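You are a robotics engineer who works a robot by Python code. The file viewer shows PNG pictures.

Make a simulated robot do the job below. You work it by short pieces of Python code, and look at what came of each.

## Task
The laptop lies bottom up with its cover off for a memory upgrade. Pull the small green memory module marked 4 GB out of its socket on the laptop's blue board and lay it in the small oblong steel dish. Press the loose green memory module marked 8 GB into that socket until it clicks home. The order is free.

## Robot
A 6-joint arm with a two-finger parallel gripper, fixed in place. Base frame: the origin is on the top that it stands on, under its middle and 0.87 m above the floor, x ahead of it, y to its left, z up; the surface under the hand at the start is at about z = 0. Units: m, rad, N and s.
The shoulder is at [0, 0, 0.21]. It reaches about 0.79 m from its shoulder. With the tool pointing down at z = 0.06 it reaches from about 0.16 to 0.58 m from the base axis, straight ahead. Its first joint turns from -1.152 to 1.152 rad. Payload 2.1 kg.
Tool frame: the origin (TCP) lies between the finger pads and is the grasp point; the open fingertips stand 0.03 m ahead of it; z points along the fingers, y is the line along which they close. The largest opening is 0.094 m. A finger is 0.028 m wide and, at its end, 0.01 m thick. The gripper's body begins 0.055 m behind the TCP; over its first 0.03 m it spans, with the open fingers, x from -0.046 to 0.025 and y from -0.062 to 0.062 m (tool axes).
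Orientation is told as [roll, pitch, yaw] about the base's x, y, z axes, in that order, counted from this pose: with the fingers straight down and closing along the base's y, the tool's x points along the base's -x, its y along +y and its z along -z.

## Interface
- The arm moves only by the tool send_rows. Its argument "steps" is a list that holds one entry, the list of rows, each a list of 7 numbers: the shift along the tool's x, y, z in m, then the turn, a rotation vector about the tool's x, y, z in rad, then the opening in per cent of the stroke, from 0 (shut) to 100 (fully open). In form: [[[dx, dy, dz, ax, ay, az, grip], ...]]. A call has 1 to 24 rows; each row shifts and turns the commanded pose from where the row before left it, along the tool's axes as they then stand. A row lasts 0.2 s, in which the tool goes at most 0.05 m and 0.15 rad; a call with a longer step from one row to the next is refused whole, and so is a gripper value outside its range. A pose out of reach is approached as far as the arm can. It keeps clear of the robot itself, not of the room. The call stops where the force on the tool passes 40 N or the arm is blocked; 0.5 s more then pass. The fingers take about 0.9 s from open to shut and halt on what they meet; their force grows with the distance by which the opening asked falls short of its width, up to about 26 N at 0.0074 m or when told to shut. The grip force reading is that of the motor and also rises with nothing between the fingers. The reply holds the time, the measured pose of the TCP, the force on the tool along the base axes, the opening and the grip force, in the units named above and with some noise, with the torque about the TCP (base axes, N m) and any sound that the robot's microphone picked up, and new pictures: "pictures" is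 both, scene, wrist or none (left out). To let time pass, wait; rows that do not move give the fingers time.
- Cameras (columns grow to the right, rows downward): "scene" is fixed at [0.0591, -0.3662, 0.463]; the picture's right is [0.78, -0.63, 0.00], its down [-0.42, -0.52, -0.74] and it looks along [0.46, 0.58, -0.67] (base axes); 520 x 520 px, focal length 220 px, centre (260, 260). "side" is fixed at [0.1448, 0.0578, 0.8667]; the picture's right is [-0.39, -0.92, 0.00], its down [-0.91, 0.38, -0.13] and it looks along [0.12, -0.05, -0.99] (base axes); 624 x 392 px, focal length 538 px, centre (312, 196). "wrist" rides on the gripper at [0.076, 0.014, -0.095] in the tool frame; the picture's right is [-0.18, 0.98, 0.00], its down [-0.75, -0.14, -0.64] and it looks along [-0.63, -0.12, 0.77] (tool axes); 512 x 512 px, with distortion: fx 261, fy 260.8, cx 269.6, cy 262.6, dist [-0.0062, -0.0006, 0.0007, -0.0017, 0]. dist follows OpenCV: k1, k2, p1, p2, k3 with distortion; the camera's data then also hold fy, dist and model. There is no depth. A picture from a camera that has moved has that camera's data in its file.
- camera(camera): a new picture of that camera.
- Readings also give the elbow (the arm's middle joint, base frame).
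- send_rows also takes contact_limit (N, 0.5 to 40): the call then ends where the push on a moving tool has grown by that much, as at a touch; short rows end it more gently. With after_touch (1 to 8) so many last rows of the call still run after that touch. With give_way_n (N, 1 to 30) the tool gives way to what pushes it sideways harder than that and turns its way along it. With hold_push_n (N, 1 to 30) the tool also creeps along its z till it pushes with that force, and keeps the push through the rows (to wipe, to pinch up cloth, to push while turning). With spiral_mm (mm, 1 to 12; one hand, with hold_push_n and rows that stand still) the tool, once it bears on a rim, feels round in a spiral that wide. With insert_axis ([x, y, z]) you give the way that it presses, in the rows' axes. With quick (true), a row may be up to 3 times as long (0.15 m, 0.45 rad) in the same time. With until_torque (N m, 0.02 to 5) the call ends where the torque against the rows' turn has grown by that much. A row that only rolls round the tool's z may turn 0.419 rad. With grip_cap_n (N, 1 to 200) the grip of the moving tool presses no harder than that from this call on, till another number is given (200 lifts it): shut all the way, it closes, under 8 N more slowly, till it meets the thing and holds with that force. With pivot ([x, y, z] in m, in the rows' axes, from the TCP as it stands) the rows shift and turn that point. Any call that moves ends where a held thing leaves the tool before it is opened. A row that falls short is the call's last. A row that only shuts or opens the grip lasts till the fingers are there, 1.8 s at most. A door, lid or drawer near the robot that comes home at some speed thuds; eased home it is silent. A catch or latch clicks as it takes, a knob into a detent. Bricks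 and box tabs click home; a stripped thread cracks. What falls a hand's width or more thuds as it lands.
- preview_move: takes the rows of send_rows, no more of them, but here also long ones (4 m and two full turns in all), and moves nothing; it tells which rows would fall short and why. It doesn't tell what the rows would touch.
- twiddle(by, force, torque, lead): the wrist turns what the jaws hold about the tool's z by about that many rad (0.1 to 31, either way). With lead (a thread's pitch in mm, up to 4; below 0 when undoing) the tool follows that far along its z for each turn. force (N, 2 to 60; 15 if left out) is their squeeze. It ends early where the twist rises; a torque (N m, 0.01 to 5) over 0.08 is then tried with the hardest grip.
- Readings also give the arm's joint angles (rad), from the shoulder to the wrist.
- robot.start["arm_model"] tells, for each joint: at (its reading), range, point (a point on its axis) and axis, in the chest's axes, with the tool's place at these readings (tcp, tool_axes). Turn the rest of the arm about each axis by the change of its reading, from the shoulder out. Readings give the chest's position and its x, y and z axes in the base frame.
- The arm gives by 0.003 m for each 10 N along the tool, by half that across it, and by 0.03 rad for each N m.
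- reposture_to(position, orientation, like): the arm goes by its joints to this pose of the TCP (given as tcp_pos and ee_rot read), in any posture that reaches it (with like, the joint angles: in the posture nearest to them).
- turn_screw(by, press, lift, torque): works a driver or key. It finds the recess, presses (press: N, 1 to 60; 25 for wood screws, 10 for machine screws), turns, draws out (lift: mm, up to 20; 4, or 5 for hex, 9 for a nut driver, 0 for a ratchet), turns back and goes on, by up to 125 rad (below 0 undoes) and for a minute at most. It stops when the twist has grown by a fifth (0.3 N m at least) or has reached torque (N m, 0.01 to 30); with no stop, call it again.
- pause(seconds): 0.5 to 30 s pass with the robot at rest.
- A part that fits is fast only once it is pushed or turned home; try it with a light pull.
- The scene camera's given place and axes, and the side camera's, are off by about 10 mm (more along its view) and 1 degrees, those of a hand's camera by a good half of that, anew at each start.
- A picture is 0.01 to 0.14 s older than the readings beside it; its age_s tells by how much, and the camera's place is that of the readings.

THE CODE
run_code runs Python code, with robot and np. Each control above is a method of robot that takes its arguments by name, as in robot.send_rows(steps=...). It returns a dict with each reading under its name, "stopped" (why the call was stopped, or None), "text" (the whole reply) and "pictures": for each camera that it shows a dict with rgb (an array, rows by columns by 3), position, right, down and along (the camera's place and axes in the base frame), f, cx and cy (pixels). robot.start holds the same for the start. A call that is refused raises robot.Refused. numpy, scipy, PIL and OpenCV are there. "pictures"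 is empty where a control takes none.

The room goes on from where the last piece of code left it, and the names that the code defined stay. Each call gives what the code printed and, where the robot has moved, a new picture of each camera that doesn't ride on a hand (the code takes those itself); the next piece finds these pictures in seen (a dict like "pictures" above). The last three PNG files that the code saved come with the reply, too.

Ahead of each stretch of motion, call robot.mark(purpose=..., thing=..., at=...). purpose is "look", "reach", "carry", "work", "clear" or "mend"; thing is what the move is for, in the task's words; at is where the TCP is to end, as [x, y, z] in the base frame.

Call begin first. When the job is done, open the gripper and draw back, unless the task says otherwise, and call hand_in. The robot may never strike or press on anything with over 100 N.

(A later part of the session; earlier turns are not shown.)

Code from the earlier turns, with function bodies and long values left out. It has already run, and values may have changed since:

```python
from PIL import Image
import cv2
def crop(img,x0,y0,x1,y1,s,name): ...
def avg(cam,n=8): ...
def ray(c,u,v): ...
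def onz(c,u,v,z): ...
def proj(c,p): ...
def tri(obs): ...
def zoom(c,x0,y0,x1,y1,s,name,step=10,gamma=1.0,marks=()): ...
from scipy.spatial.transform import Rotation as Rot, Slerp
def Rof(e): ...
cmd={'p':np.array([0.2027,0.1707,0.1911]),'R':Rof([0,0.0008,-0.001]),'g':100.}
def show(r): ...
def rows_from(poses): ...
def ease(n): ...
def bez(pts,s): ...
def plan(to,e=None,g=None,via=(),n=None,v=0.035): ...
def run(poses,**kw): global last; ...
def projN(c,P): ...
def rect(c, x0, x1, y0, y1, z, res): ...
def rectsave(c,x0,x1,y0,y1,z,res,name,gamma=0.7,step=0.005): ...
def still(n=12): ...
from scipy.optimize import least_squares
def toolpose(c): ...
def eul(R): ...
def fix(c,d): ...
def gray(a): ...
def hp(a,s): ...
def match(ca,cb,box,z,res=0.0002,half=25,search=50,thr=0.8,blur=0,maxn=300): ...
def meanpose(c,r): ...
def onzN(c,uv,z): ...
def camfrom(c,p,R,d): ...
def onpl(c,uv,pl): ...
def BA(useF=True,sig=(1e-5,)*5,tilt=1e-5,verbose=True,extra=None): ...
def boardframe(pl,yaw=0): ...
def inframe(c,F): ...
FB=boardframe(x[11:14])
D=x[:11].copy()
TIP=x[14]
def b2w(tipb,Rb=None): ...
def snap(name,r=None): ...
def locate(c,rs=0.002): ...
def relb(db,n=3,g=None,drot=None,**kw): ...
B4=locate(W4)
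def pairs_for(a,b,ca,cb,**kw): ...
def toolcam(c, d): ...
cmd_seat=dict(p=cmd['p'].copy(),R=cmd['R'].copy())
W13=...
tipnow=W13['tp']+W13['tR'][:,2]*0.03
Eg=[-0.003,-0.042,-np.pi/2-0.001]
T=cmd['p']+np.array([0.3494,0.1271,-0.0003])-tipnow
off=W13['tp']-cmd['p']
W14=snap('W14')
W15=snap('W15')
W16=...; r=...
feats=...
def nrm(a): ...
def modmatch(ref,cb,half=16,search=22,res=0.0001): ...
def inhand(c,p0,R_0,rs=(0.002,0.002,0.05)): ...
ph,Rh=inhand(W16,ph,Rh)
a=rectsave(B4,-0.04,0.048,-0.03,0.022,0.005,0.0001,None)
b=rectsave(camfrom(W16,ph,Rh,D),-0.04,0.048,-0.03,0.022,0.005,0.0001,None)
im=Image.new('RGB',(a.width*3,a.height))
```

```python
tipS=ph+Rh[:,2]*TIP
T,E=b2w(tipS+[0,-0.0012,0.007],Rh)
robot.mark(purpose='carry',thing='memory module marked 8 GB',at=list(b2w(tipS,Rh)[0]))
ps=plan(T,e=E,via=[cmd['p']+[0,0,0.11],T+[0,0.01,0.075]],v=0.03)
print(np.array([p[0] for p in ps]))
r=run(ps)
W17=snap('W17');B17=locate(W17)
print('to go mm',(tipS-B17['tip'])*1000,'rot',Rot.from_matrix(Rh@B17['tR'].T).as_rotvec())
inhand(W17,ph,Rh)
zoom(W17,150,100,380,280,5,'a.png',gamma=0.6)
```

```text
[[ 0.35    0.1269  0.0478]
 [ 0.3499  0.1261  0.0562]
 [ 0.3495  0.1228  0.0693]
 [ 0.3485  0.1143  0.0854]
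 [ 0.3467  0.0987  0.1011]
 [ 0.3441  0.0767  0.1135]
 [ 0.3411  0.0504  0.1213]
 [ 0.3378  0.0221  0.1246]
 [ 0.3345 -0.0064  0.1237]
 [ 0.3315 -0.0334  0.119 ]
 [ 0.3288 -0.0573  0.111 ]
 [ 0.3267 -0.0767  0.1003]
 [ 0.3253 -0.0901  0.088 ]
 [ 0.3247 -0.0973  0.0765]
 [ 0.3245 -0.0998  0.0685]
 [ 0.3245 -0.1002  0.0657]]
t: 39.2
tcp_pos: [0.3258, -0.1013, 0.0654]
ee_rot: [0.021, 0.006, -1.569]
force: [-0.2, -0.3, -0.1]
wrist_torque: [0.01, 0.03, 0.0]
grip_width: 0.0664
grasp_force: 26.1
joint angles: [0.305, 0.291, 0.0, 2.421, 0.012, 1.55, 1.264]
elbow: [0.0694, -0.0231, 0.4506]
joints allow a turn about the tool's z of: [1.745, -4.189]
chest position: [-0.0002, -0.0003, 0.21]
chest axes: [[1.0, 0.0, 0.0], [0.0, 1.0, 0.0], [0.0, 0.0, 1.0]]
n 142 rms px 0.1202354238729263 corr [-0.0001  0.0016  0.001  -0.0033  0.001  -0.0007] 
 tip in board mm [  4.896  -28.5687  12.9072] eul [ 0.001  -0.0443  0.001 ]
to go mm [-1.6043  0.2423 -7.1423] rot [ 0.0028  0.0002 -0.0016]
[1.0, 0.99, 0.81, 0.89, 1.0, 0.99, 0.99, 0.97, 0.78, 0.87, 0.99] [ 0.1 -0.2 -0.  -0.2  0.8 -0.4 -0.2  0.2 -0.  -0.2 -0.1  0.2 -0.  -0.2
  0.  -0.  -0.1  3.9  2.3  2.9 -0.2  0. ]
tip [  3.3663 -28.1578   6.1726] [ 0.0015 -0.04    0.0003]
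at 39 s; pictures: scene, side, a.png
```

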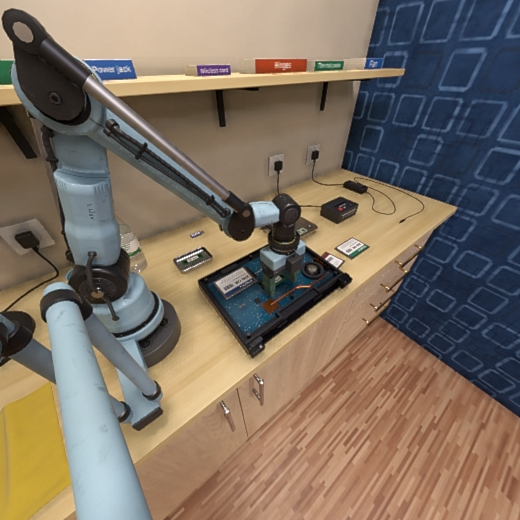

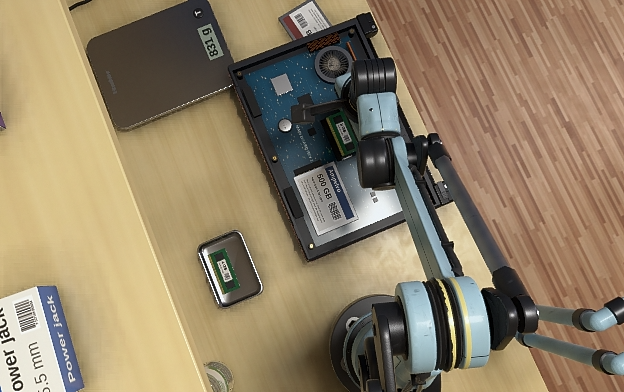

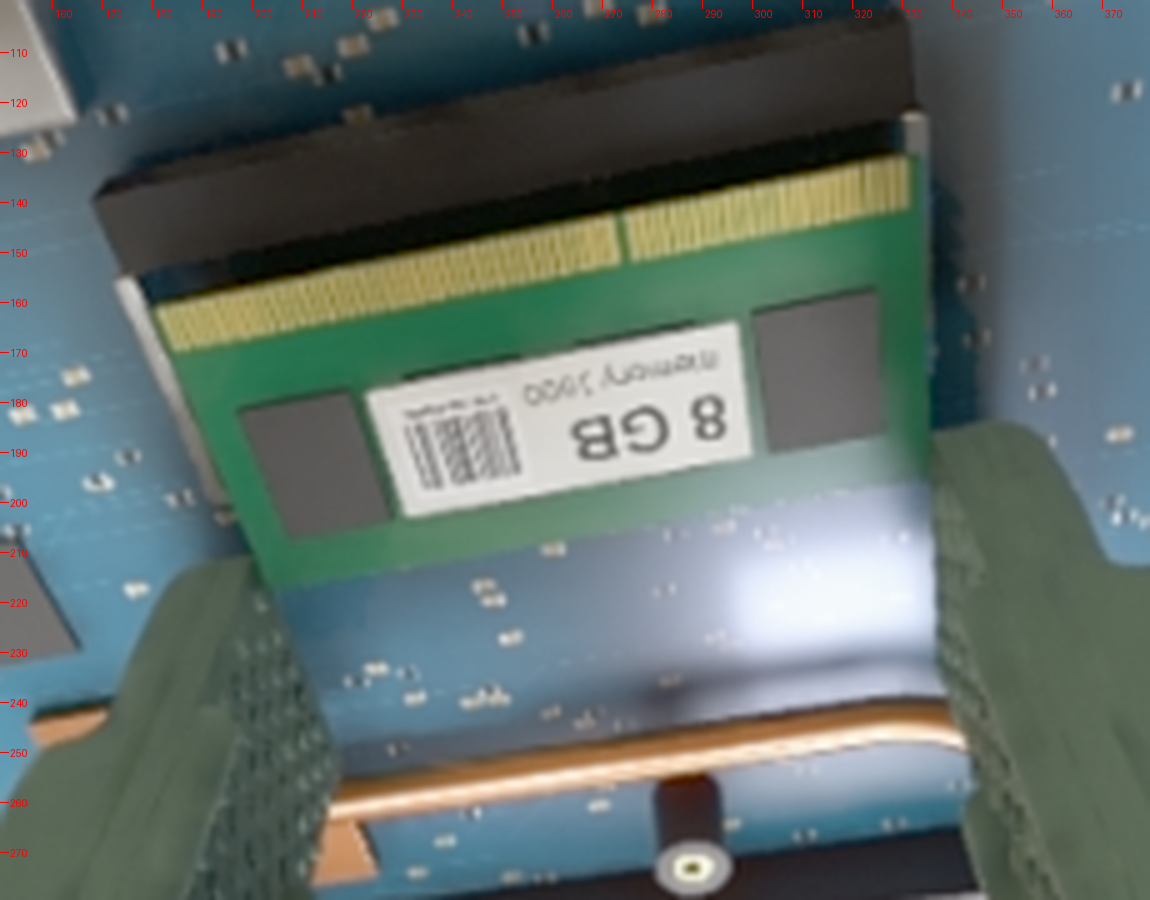

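```python
tipS=np.array([0.00333,-0.02825,0.0059])
r=relb(tipS+[0,-0.0004,0.0035]-B17['tip'],n=3,contact_limit=2.5)
W18=snap('W18');B18=locate(W18)
print('to go mm',(tipS-B18['tip'])*1000,'rot',Rot.from_matrix(Rh@B18['tR'].T).as_rotvec())
zoom(W18,150,100,380,280,5,'a.png',gamma=0.6)
```

```text
t: 40.1
tcp_pos: [0.3216, -0.1, 0.0609]
ee_rot: [0.026, 0.009, -1.569]
force: [0.6, 0.1, 0.1]
wrist_torque: [0.0, 0.0, 0.02]
grip_width: 0.0664
grasp_force: 26.0
joint angles: [0.311, 0.295, 0.0, 2.442, 0.016, 1.548, 1.258]
elbow: [0.069, -0.0212, 0.4472]
joints allow a turn about the tool's z of: [1.745, -4.189]
chest position: [-0.0002, -0.0003, 0.21]
chest axes: [[1.0, 0.0, 0.0], [0.0, 1.0, 0.0], [0.0, 0.0, 1.0]]
n 134 rms px 0.12014579667577001 corr [ 0.0005  0.0005  0.001  -0.0014  0.     -0.0014] 
 tip in board mm [  2.3886 -28.5128   9.4568] eul [ 0.0055 -0.04    0.0008]
to go mm [ 0.9414  0.2628 -3.5568] rot [-0.0015  0.0047 -0.0015]
at 40 s; pictures: scene, side, a.png
```

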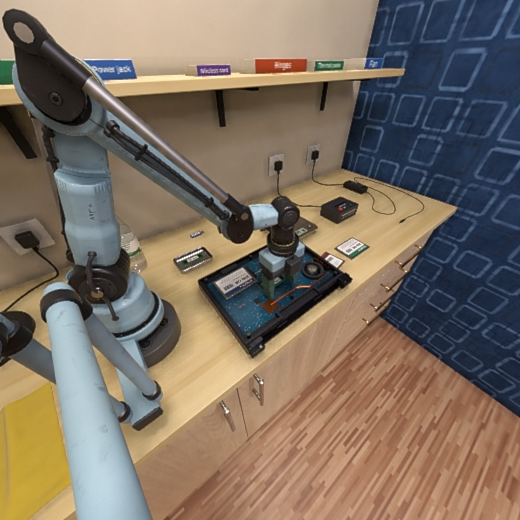

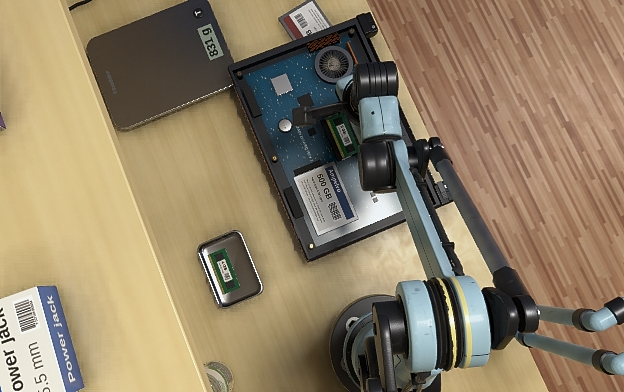

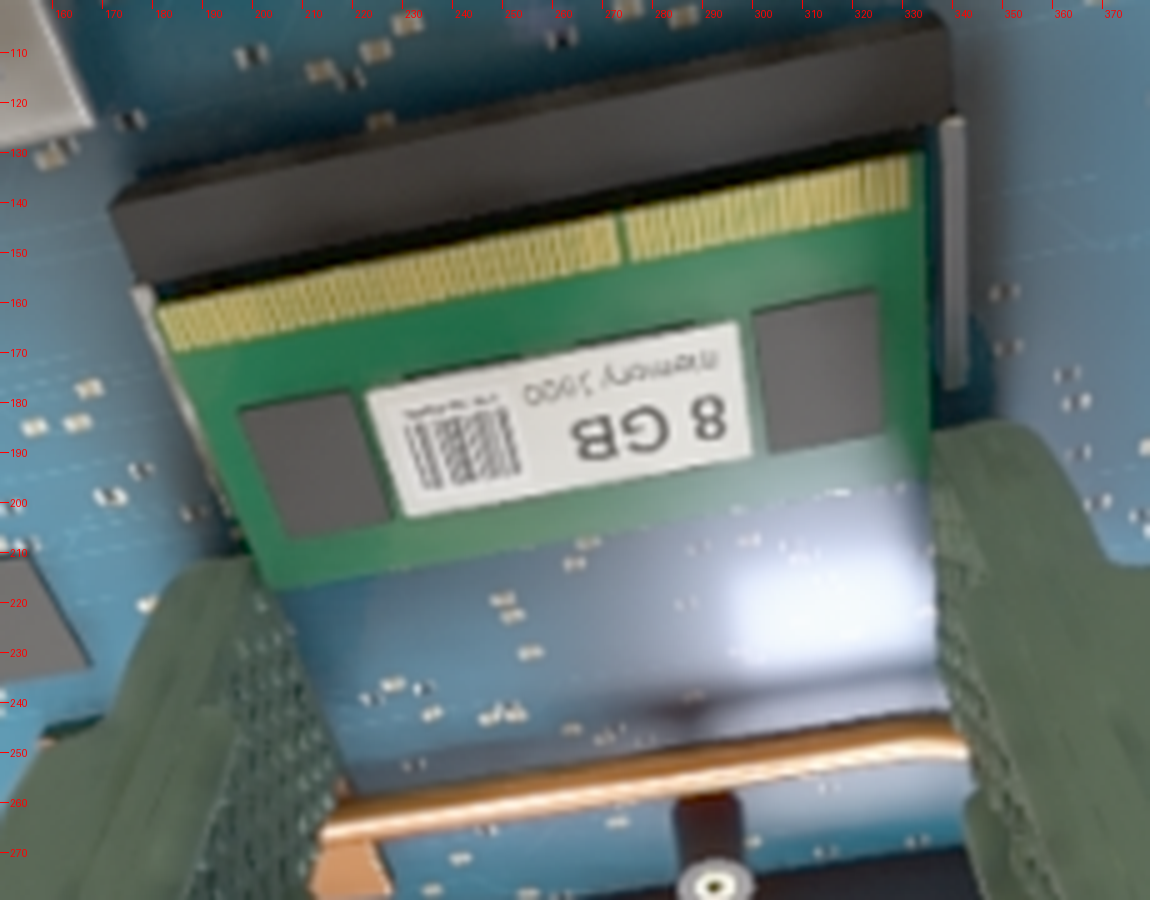

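```python
p0=cmd['p'].copy()
ps=[(p0+FB[1]@np.array(d),cmd['R'].copy(),0.) for d in ([0.0005,0,-0.0004],[0.0007,0,-0.0012],[0.0007,0,-0.002],[0.0007,0,-0.0026])]
r=run(ps,contact_limit=2.5)
W19=snap('W19');B19=locate(W19)
print('to go mm',(tipS-B19['tip'])*1000,'rot',Rot.from_matrix(Rh@B19['tR'].T).as_rotvec())
zoom(W19,150,100,380,280,5,'a.png',gamma=0.6)
```

```text
t: 41.3
tcp_pos: [0.3237, -0.1003, 0.0581]
ee_rot: [0.026, 0.009, -1.569]
force: [-0.6, -0.5, -1.0]
wrist_torque: [0.0, 0.0, -0.04]
grip_width: 0.0664
grasp_force: 25.9
joint angles: [0.312, 0.309, 0.0, 2.452, 0.016, 1.55, 1.258]
elbow: [0.0724, -0.0234, 0.4486]
joints allow a turn about the tool's z of: [1.745, -4.189]
chest position: [-0.0002, -0.0003, 0.21]
chest axes: [[1.0, 0.0, 0.0], [0.0, 1.0, 0.0], [0.0, 0.0, 1.0]]
n 134 rms px 0.1253657913691493 corr [ 0.0002 -0.0001  0.001  -0.0026  0.0007 -0.0001] 
 tip in board mm [  3.4068 -29.444    6.6402] eul [ 0.005  -0.0398  0.0006]
to go mm [-0.0768  1.194  -0.7402] rot [-0.0018  0.0042 -0.0013]
at 41 s; pictures: scene, side, a.png
```

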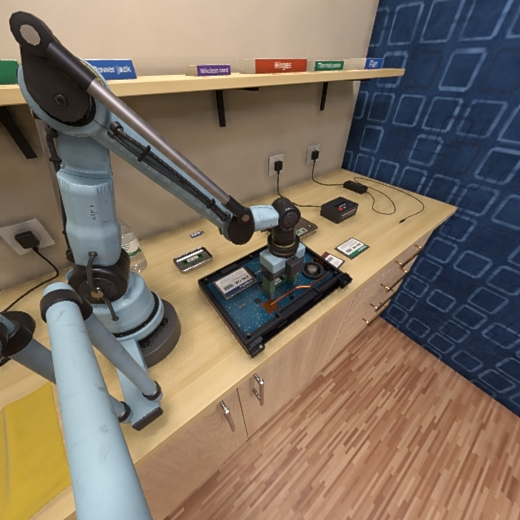

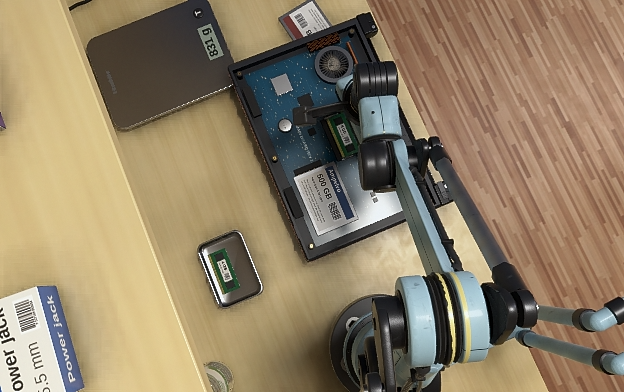

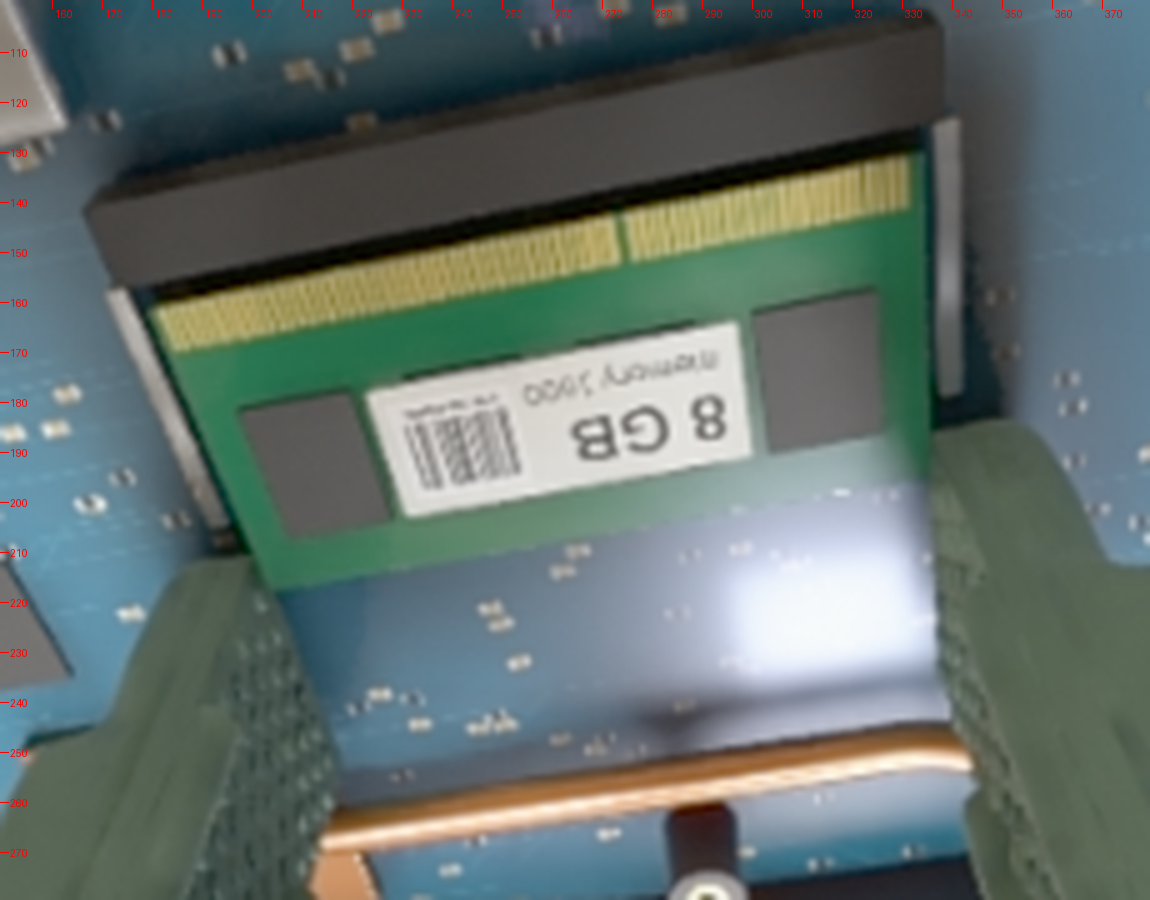

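```python
p0=cmd['p'].copy()
ps=[(p0+FB[1]@np.array(d),cmd['R'].copy(),0.) for d in ([0,0.0006,-0.0002],[0,0.0011,-0.0005])]
r=run(ps,contact_limit=3)
W20=snap('W20');B20=locate(W20)
print('to go mm',(tipS-B20['tip'])*1000,'rot',Rot.from_matrix(Rh@B20['tR'].T).as_rotvec())
def cmp(B,name='a.png'):
    a=rectsave(B4,-0.04,0.048,-0.03,0.022,0.005,0.0001,None);b=rectsave(B,-0.04,0.048,-0.03,0.022,0.005,0.0001,None)
    im=Image.new('RGB',(a.width*3,a.height));im.paste(a,(0,0));im.paste(b,(a.width,0));im.paste(Image.blend(a,b,0.5),(2*a.width,0));im.save(name)
    print(np.array([[*(o[1][:2]*1000),o[3]] for o in modmatch(B4,B)]).T.round(2))
cmp(B20)
```

```text
t: 42.1
tcp_pos: [0.3241, -0.1004, 0.0593]
ee_rot: [0.026, 0.009, -1.569]
force: [0.1, 0.2, 0.2]
wrist_torque: [0.02, 0.02, -0.05]
grip_width: 0.0664
grasp_force: 25.6
joint angles: [0.307, 0.307, 0.0, 2.454, 0.016, 1.548, 1.262]
elbow: [0.0724, -0.0234, 0.4486]
joints allow a turn about the tool's z of: [1.745, -4.189]
chest position: [-0.0002, -0.0003, 0.21]
chest axes: [[1.0, 0.0, 0.0], [0.0, 1.0, 0.0], [0.0, 0.0, 1.0]]
n 138 rms px 0.13040595308402975 corr [ 0.0003  0.0013  0.0007 -0.0028  0.0001  0.0002] 
 tip in board mm [  3.2187 -27.9137   6.552 ] eul [ 0.005  -0.0408  0.0008]
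to go mm [ 0.1113 -0.3363 -0.652 ] rot [-0.0008  0.0042 -0.0015]
[[-0.4  -0.3  -0.6   0.   -0.3  -0.2  -0.2  -0.1  -0.1   0.2  -0.1 ]
 [ 0.1  -0.1  -0.2   0.2   0.    0.2  -0.1   0.    0.4   0.1   0.1 ]
 [ 0.99  0.98  0.76  0.87  0.99  0.99  0.99  0.97  0.92  0.98  0.99]]
at 42 s; pictures: scene, side, a.png
```

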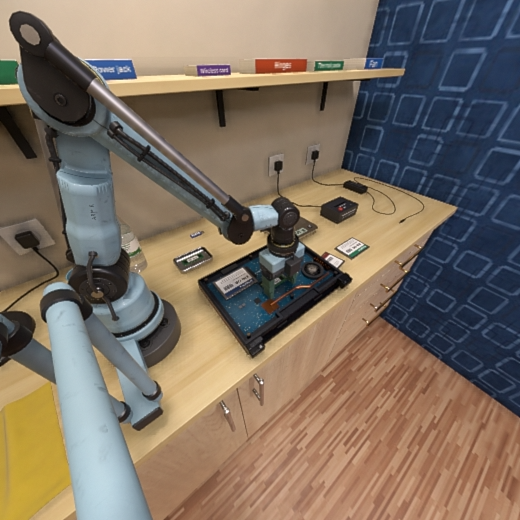

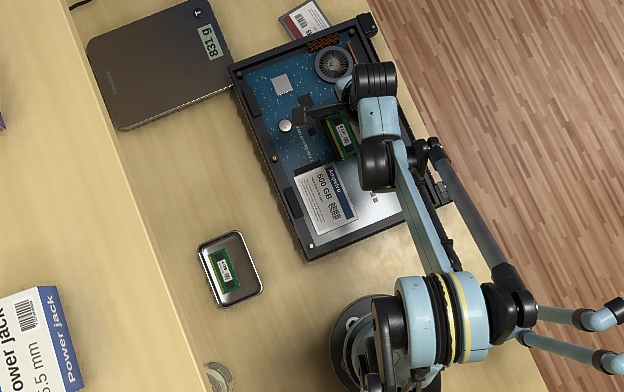

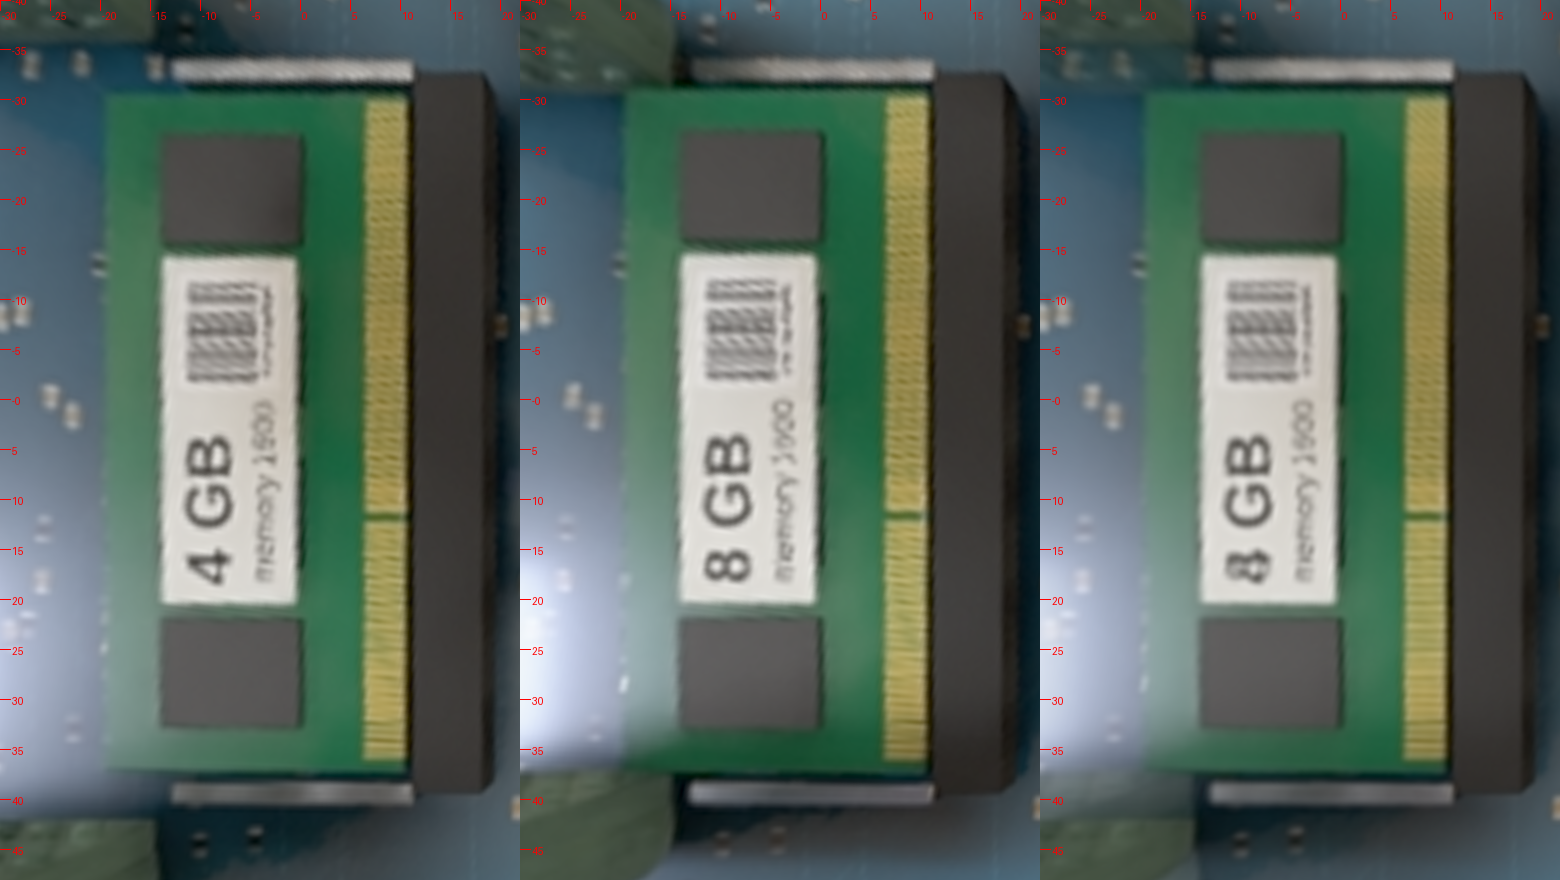

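```python
p0=cmd['p'].copy();p_hover=p0.copy()
robot.mark(purpose='work',thing='memory module marked 8 GB',at=list(b2w(tipS,Rh)[0]))
ps=[(p0+FB[1]@np.array([0,0,-0.0006*i]),cmd['R'].copy(),0.) for i in range(1,8)]
ps+=[ps[-1]]*3
r=run(ps,contact_limit=14)
W21=snap('W21');B21=locate(W21)
print('to go mm',(tipS-B21['tip'])*1000)
cmp(B21)
```

```text
t: 44.3
tcp_pos: [0.3229, -0.0991, 0.0579]
ee_rot: [0.024, 0.009, -1.569]
force: [0.0, -0.7, 0.8]
mean force: [-0.51, -5.01, 13.31]
wrist_torque: [0.0, 0.02, 0.0]
grip_width: 0.0664
grasp_force: 26.1
joint angles: [0.307, 0.312, 0.0, 2.456, 0.016, 1.55, 1.262]
elbow: [0.072, -0.025, 0.4494]
joints allow a turn about the tool's z of: [1.745, -4.189]
chest position: [-0.0002, -0.0003, 0.21]
chest axes: [[1.0, 0.0, 0.0], [0.0, 1.0, 0.0], [0.0, 0.0, 1.0]]
heard: snap
stopped in row 9: the force on the tool changed by as much as was asked; the commanded pose now lies on the row's line, as far along as the tool got
n 136 rms px 0.12872886655247964 corr [ 0.0003  0.0004  0.0004 -0.0021  0.001   0.    ] 
 tip in board mm [  3.3116 -28.2629   5.7277] eul [ 0.0034 -0.0405  0.0006]
to go mm [0.0184 0.0129 0.1723]
[[ 0.    0.1  -0.6   0.    0.    0.1  -0.1  -0.1   0.    0.    0.  ]
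 [ 0.1  -0.1   0.    0.2   0.1   0.1   0.    0.    0.3   0.    0.  ]
 [ 1.    0.98  0.79  0.86  0.99  0.99  0.99  0.97  0.92  0.98  0.99]]
at 44 s; pictures: scene, side, a.png
```

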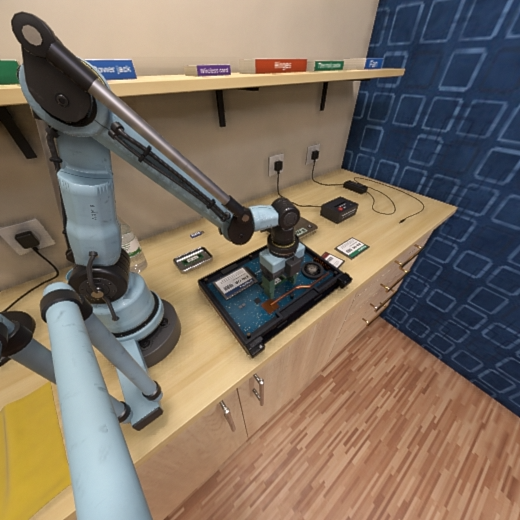

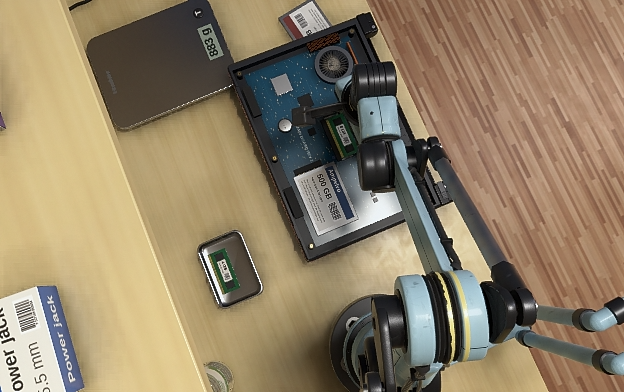

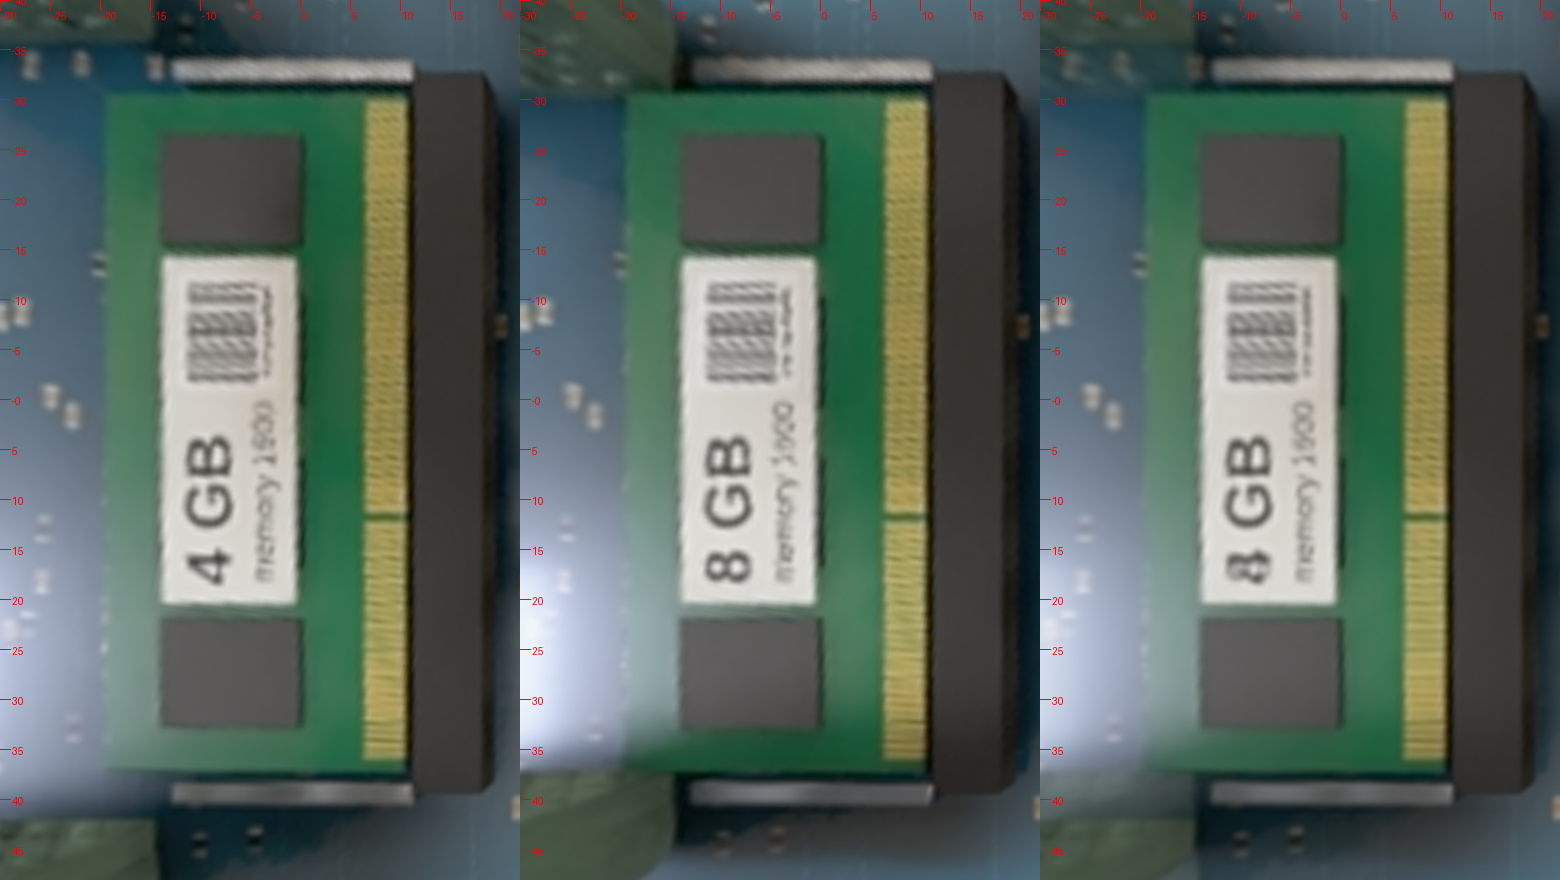

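```python
cmd['p']=p_hover+FB[1]@np.array([0,0,-0.0008])
p0=cmd['p'].copy()
ps=[(p0+FB[1]@np.array([0,0,d]),cmd['R'].copy(),0.) for d in (0.0004,0.0008,0.0008,0.0008,0.0008,0.0008)]
r=run(ps)
W22=snap('W22');B22=locate(W22)
print('to go mm',(tipS-B22['tip'])*1000)
cmp(B22)
S7=avg('side',3);zoom(S7,185,15,235,70,6,'b.png')
```

```text
t: 45.5
tcp_pos: [0.3229, -0.099, 0.0579]
ee_rot: [0.024, 0.007, -1.569]
force: [-0.2, 0.8, -3.0]
mean force: [0.29, 0.25, -3.0]
wrist_torque: [-0.09, 0.03, -0.02]
grip_width: 0.0664
grasp_force: 25.7
joint angles: [0.307, 0.311, 0.0, 2.456, 0.014, 1.55, 1.264]
elbow: [0.072, -0.025, 0.4494]
joints allow a turn about the tool's z of: [1.745, -4.189]
chest position: [-0.0002, -0.0003, 0.21]
chest axes: [[1.0, 0.0, 0.0], [0.0, 1.0, 0.0], [0.0, 0.0, 1.0]]
n 137 rms px 0.1277625603559123 corr [ 0.0004  0.0004  0.0003 -0.0007  0.0015  0.0001] 
 tip in board mm [  3.3152 -28.2625   5.7504] eul [ 0.0033 -0.0407  0.0007]
to go mm [0.0148 0.0125 0.1496]
[[ 0.    0.2  -0.7   0.1   0.    0.1  -0.1  -0.1   0.    0.1   0.  ]
 [ 0.1   0.    0.    0.2   0.1   0.1   0.    0.    0.3   0.1   0.1 ]
 [ 0.99  0.99  0.75  0.87  0.99  0.99  0.99  0.97  0.93  0.98  0.99]]
at 46 s; pictures: scene, side, a.png, b.png
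```

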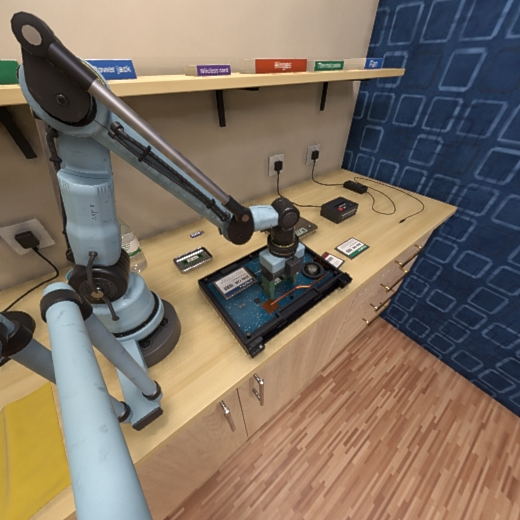

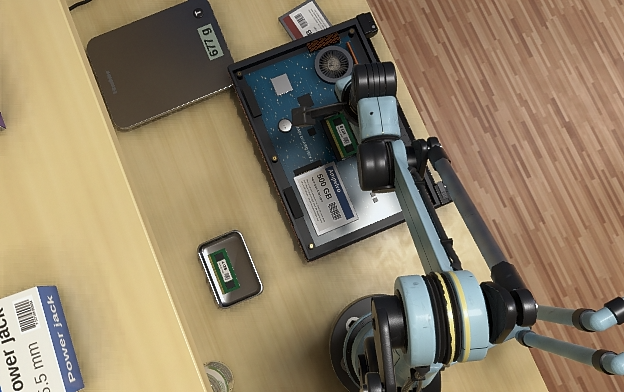

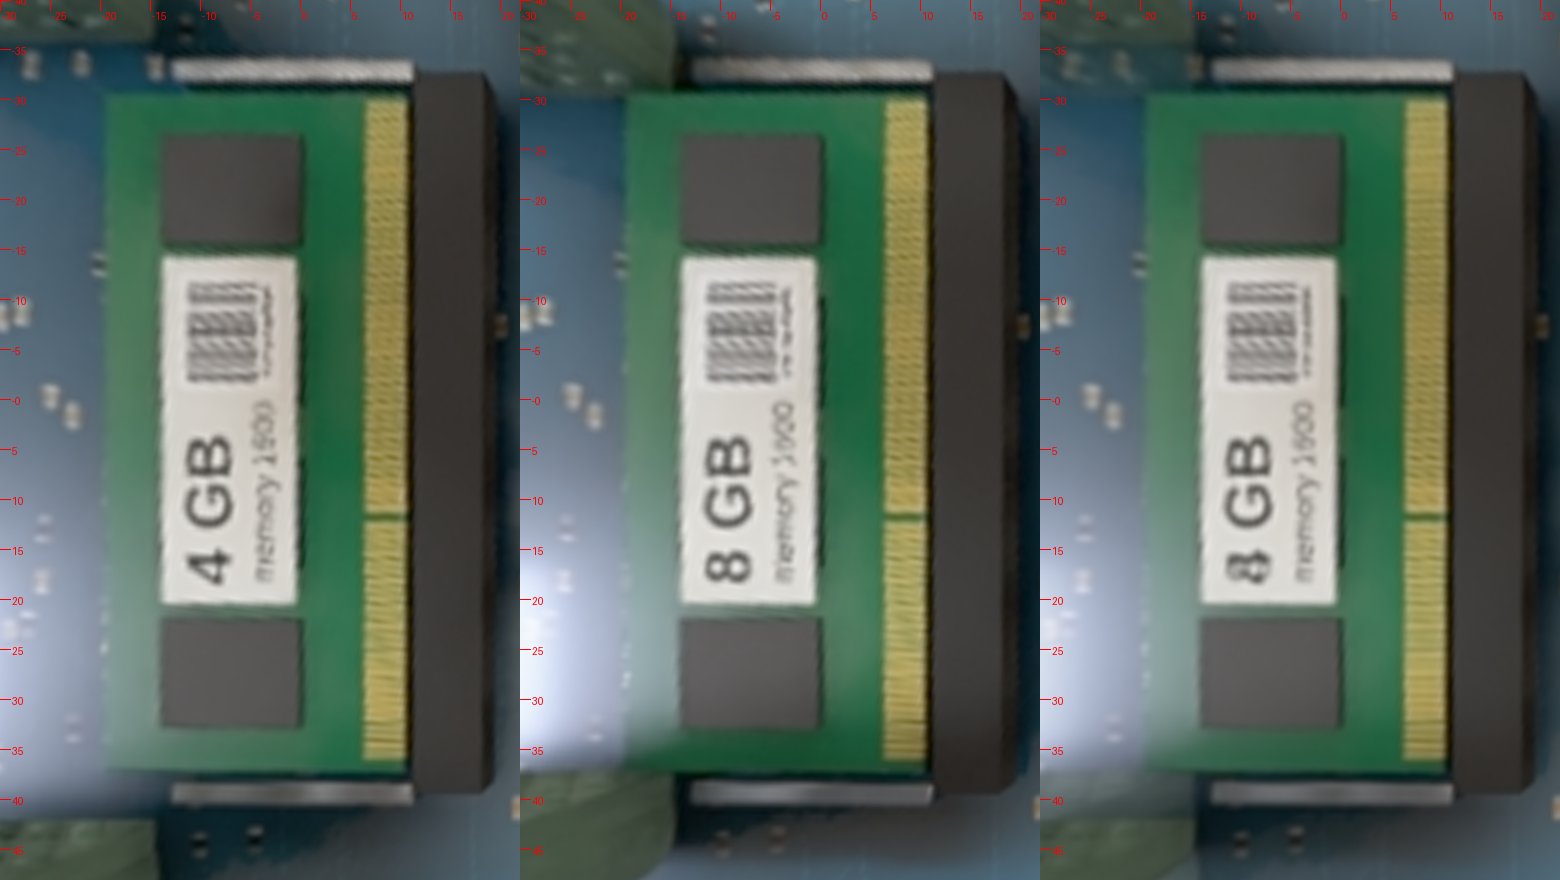

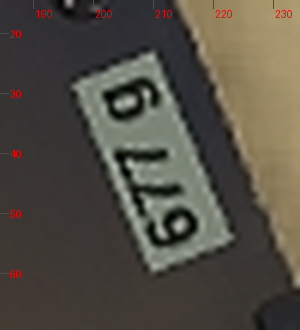

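```python
p1=cmd['p']+FB[1]@np.array([0,0,-0.0005])
T=p1+np.array([-0.01,-0.01,0.115])
robot.mark(purpose='clear',thing='memory module marked 8 GB',at=list(T))
r=run([(p1,cmd['R'].copy(),0.),(p1,cmd['R'].copy(),84.)])
if r['grip_width']>0.075:
    ps=plan(T,via=[p1+FB[1][:,2]*0.06],g=100,n=7)
    r=run(ps)
W23=snap('W23');B23=locate(W23);cmp(B23)
S8=avg('side');zoom(S8,170,90,400,320,4.5,'b.png',step=20)
zoom(W23,150,0,400,200,4,'c.png',step=50,gamma=0.8)
```

```text
t: 46.4
tcp_pos: [0.3229, -0.099, 0.058]
ee_rot: [0.024, 0.007, -1.569]
force: [-0.3, -0.9, 0.2]
wrist_torque: [-0.01, 0.01, 0.01]
grip_width: 0.0786
grasp_force: 0.1
joint angles: [0.307, 0.311, 0.0, 2.456, 0.014, 1.55, 1.264]
elbow: [0.072, -0.025, 0.4494]
joints allow a turn about the tool's z of: [1.745, -4.189]
chest position: [-0.0002, -0.0003, 0.21]
chest axes: [[1.0, 0.0, 0.0], [0.0, 1.0, 0.0], [0.0, 0.0, 1.0]]
t: 48.2
tcp_pos: [0.3128, -0.111, 0.1742]
ee_rot: [0.024, 0.007, -1.569]
force: [0.4, 0.2, 1.3]
wrist_torque: [0.02, -0.02, 0.0]
grip_width: 0.0936
grasp_force: 0.0
joint angles: [0.349, -0.021, 0.0, 1.939, 0.016, 1.55, 1.22]
elbow: [-0.0058, 0.0031, 0.4603]
joints allow a turn about the tool's z of: [1.745, -4.189]
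chest position: [-0.0002, -0.0003, 0.21]
chest axes: [[1.0, 0.0, 0.0], [0.0, 1.0, 0.0], [0.0, 0.0, 1.0]]
n 187 rms px 0.1183678349579077 corr [ 0.0004  0.     -0.0004 -0.0007 -0.0007 -0.0005] 
 tip in board mm [ -4.8477 -33.9832 121.3584] eul [ 0.0044 -0.0395  0.0005]
[[-0.7  -1.3  -0.1  -0.5   0.8   0.1   0.3   0.    0.3  -0.2   0.1 ]
 [-1.9  -1.5   0.1  -0.5   0.    0.    0.    0.2   0.    0.8  -0.1 ]
 [ 0.69  0.73  0.96  0.93  0.76  0.81  0.97  0.98  0.75  0.89  0.98]]
at 48 s; pictures: scene, side, a.png, b.png, c.png
```

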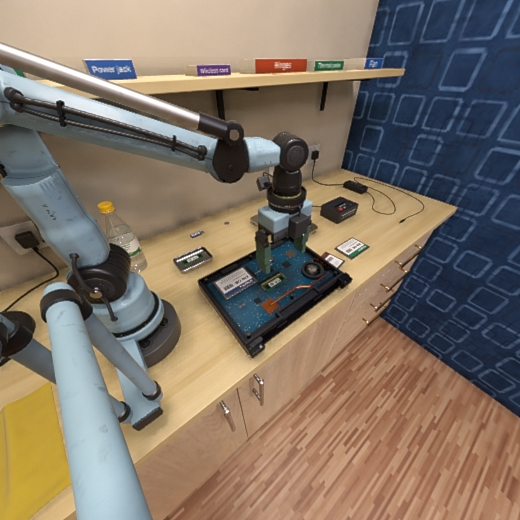

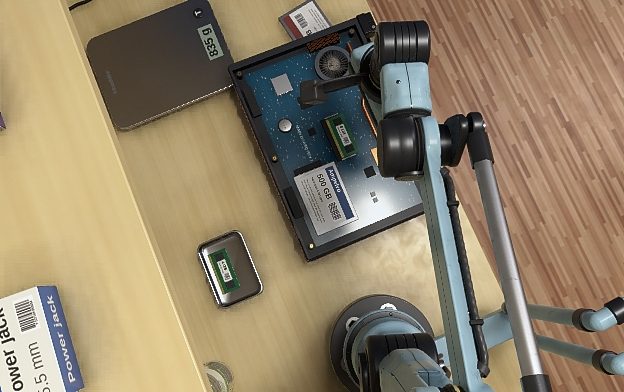

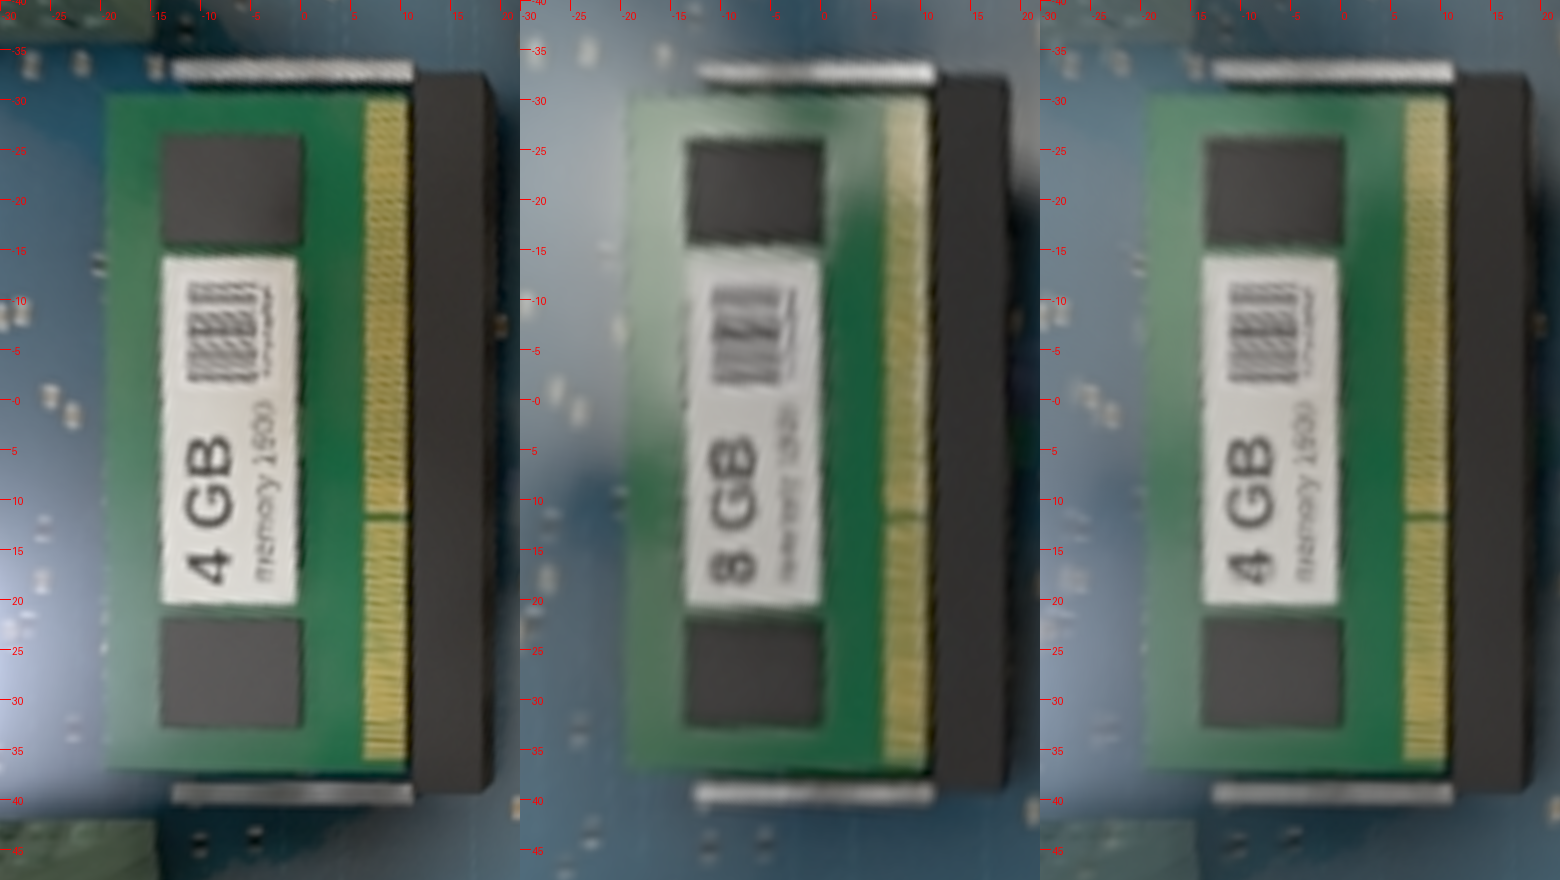

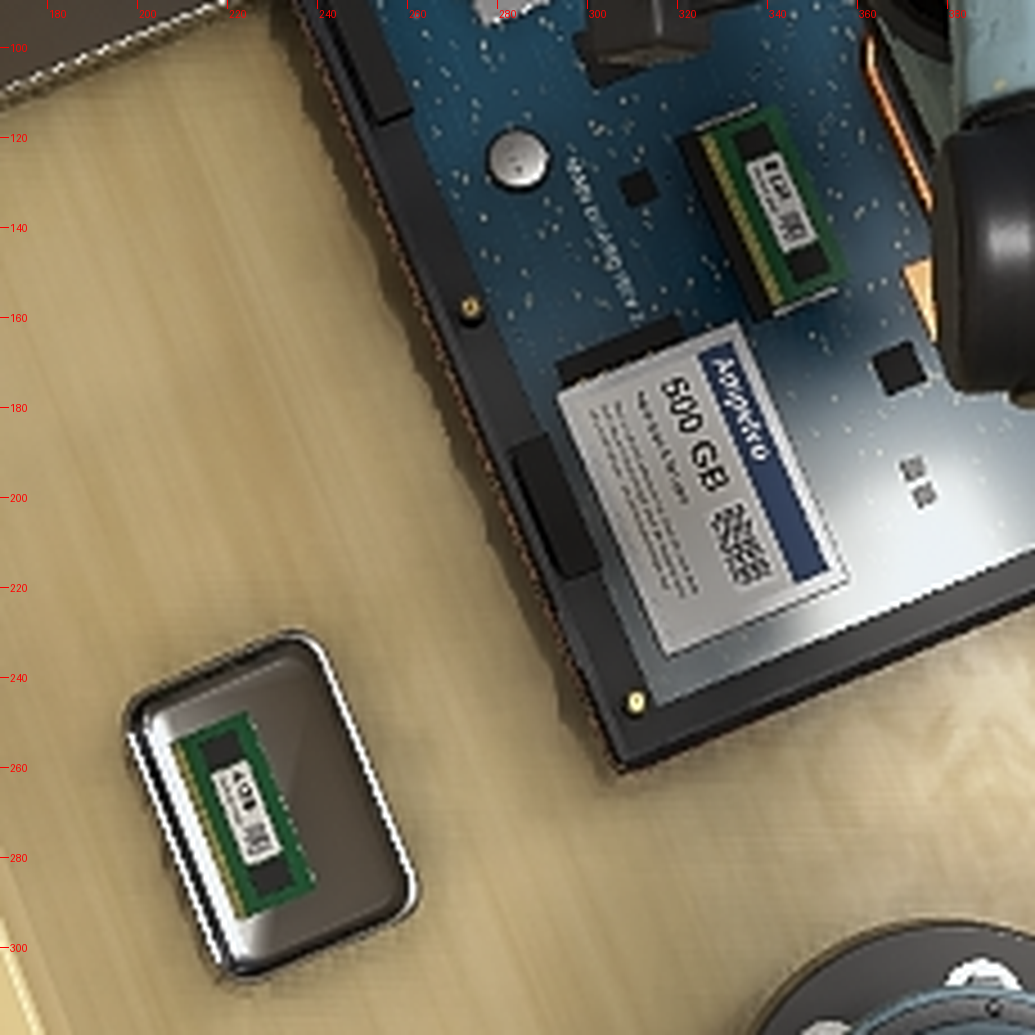

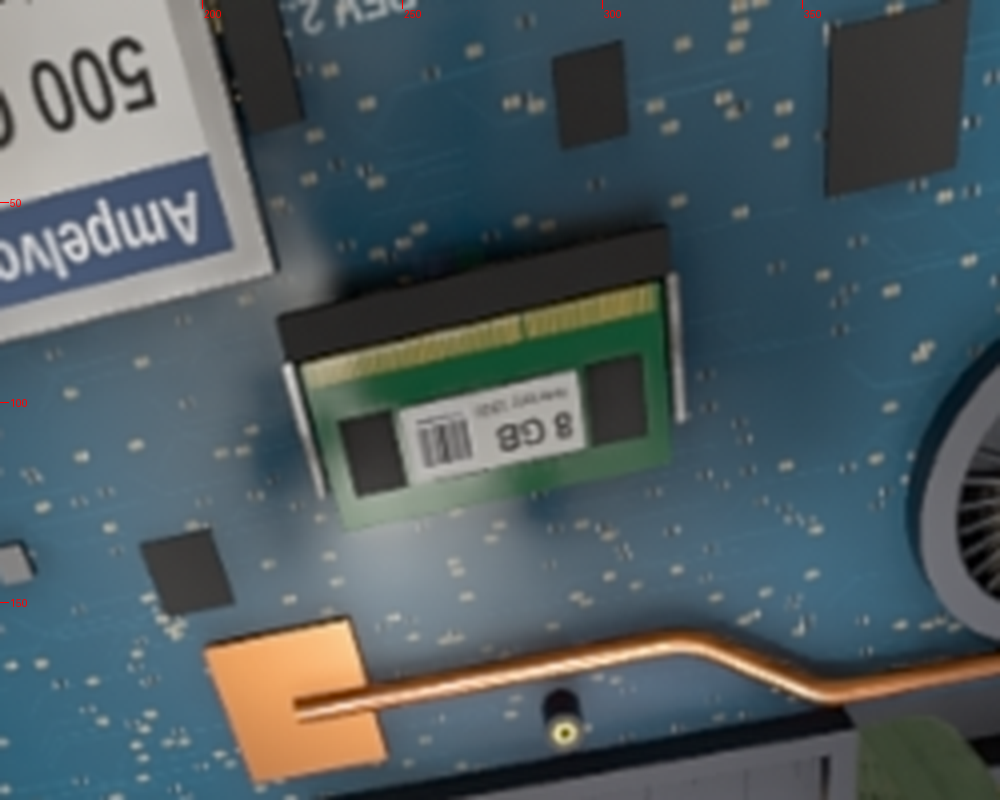

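Request:
hand_in()

```text
Handed in.
```

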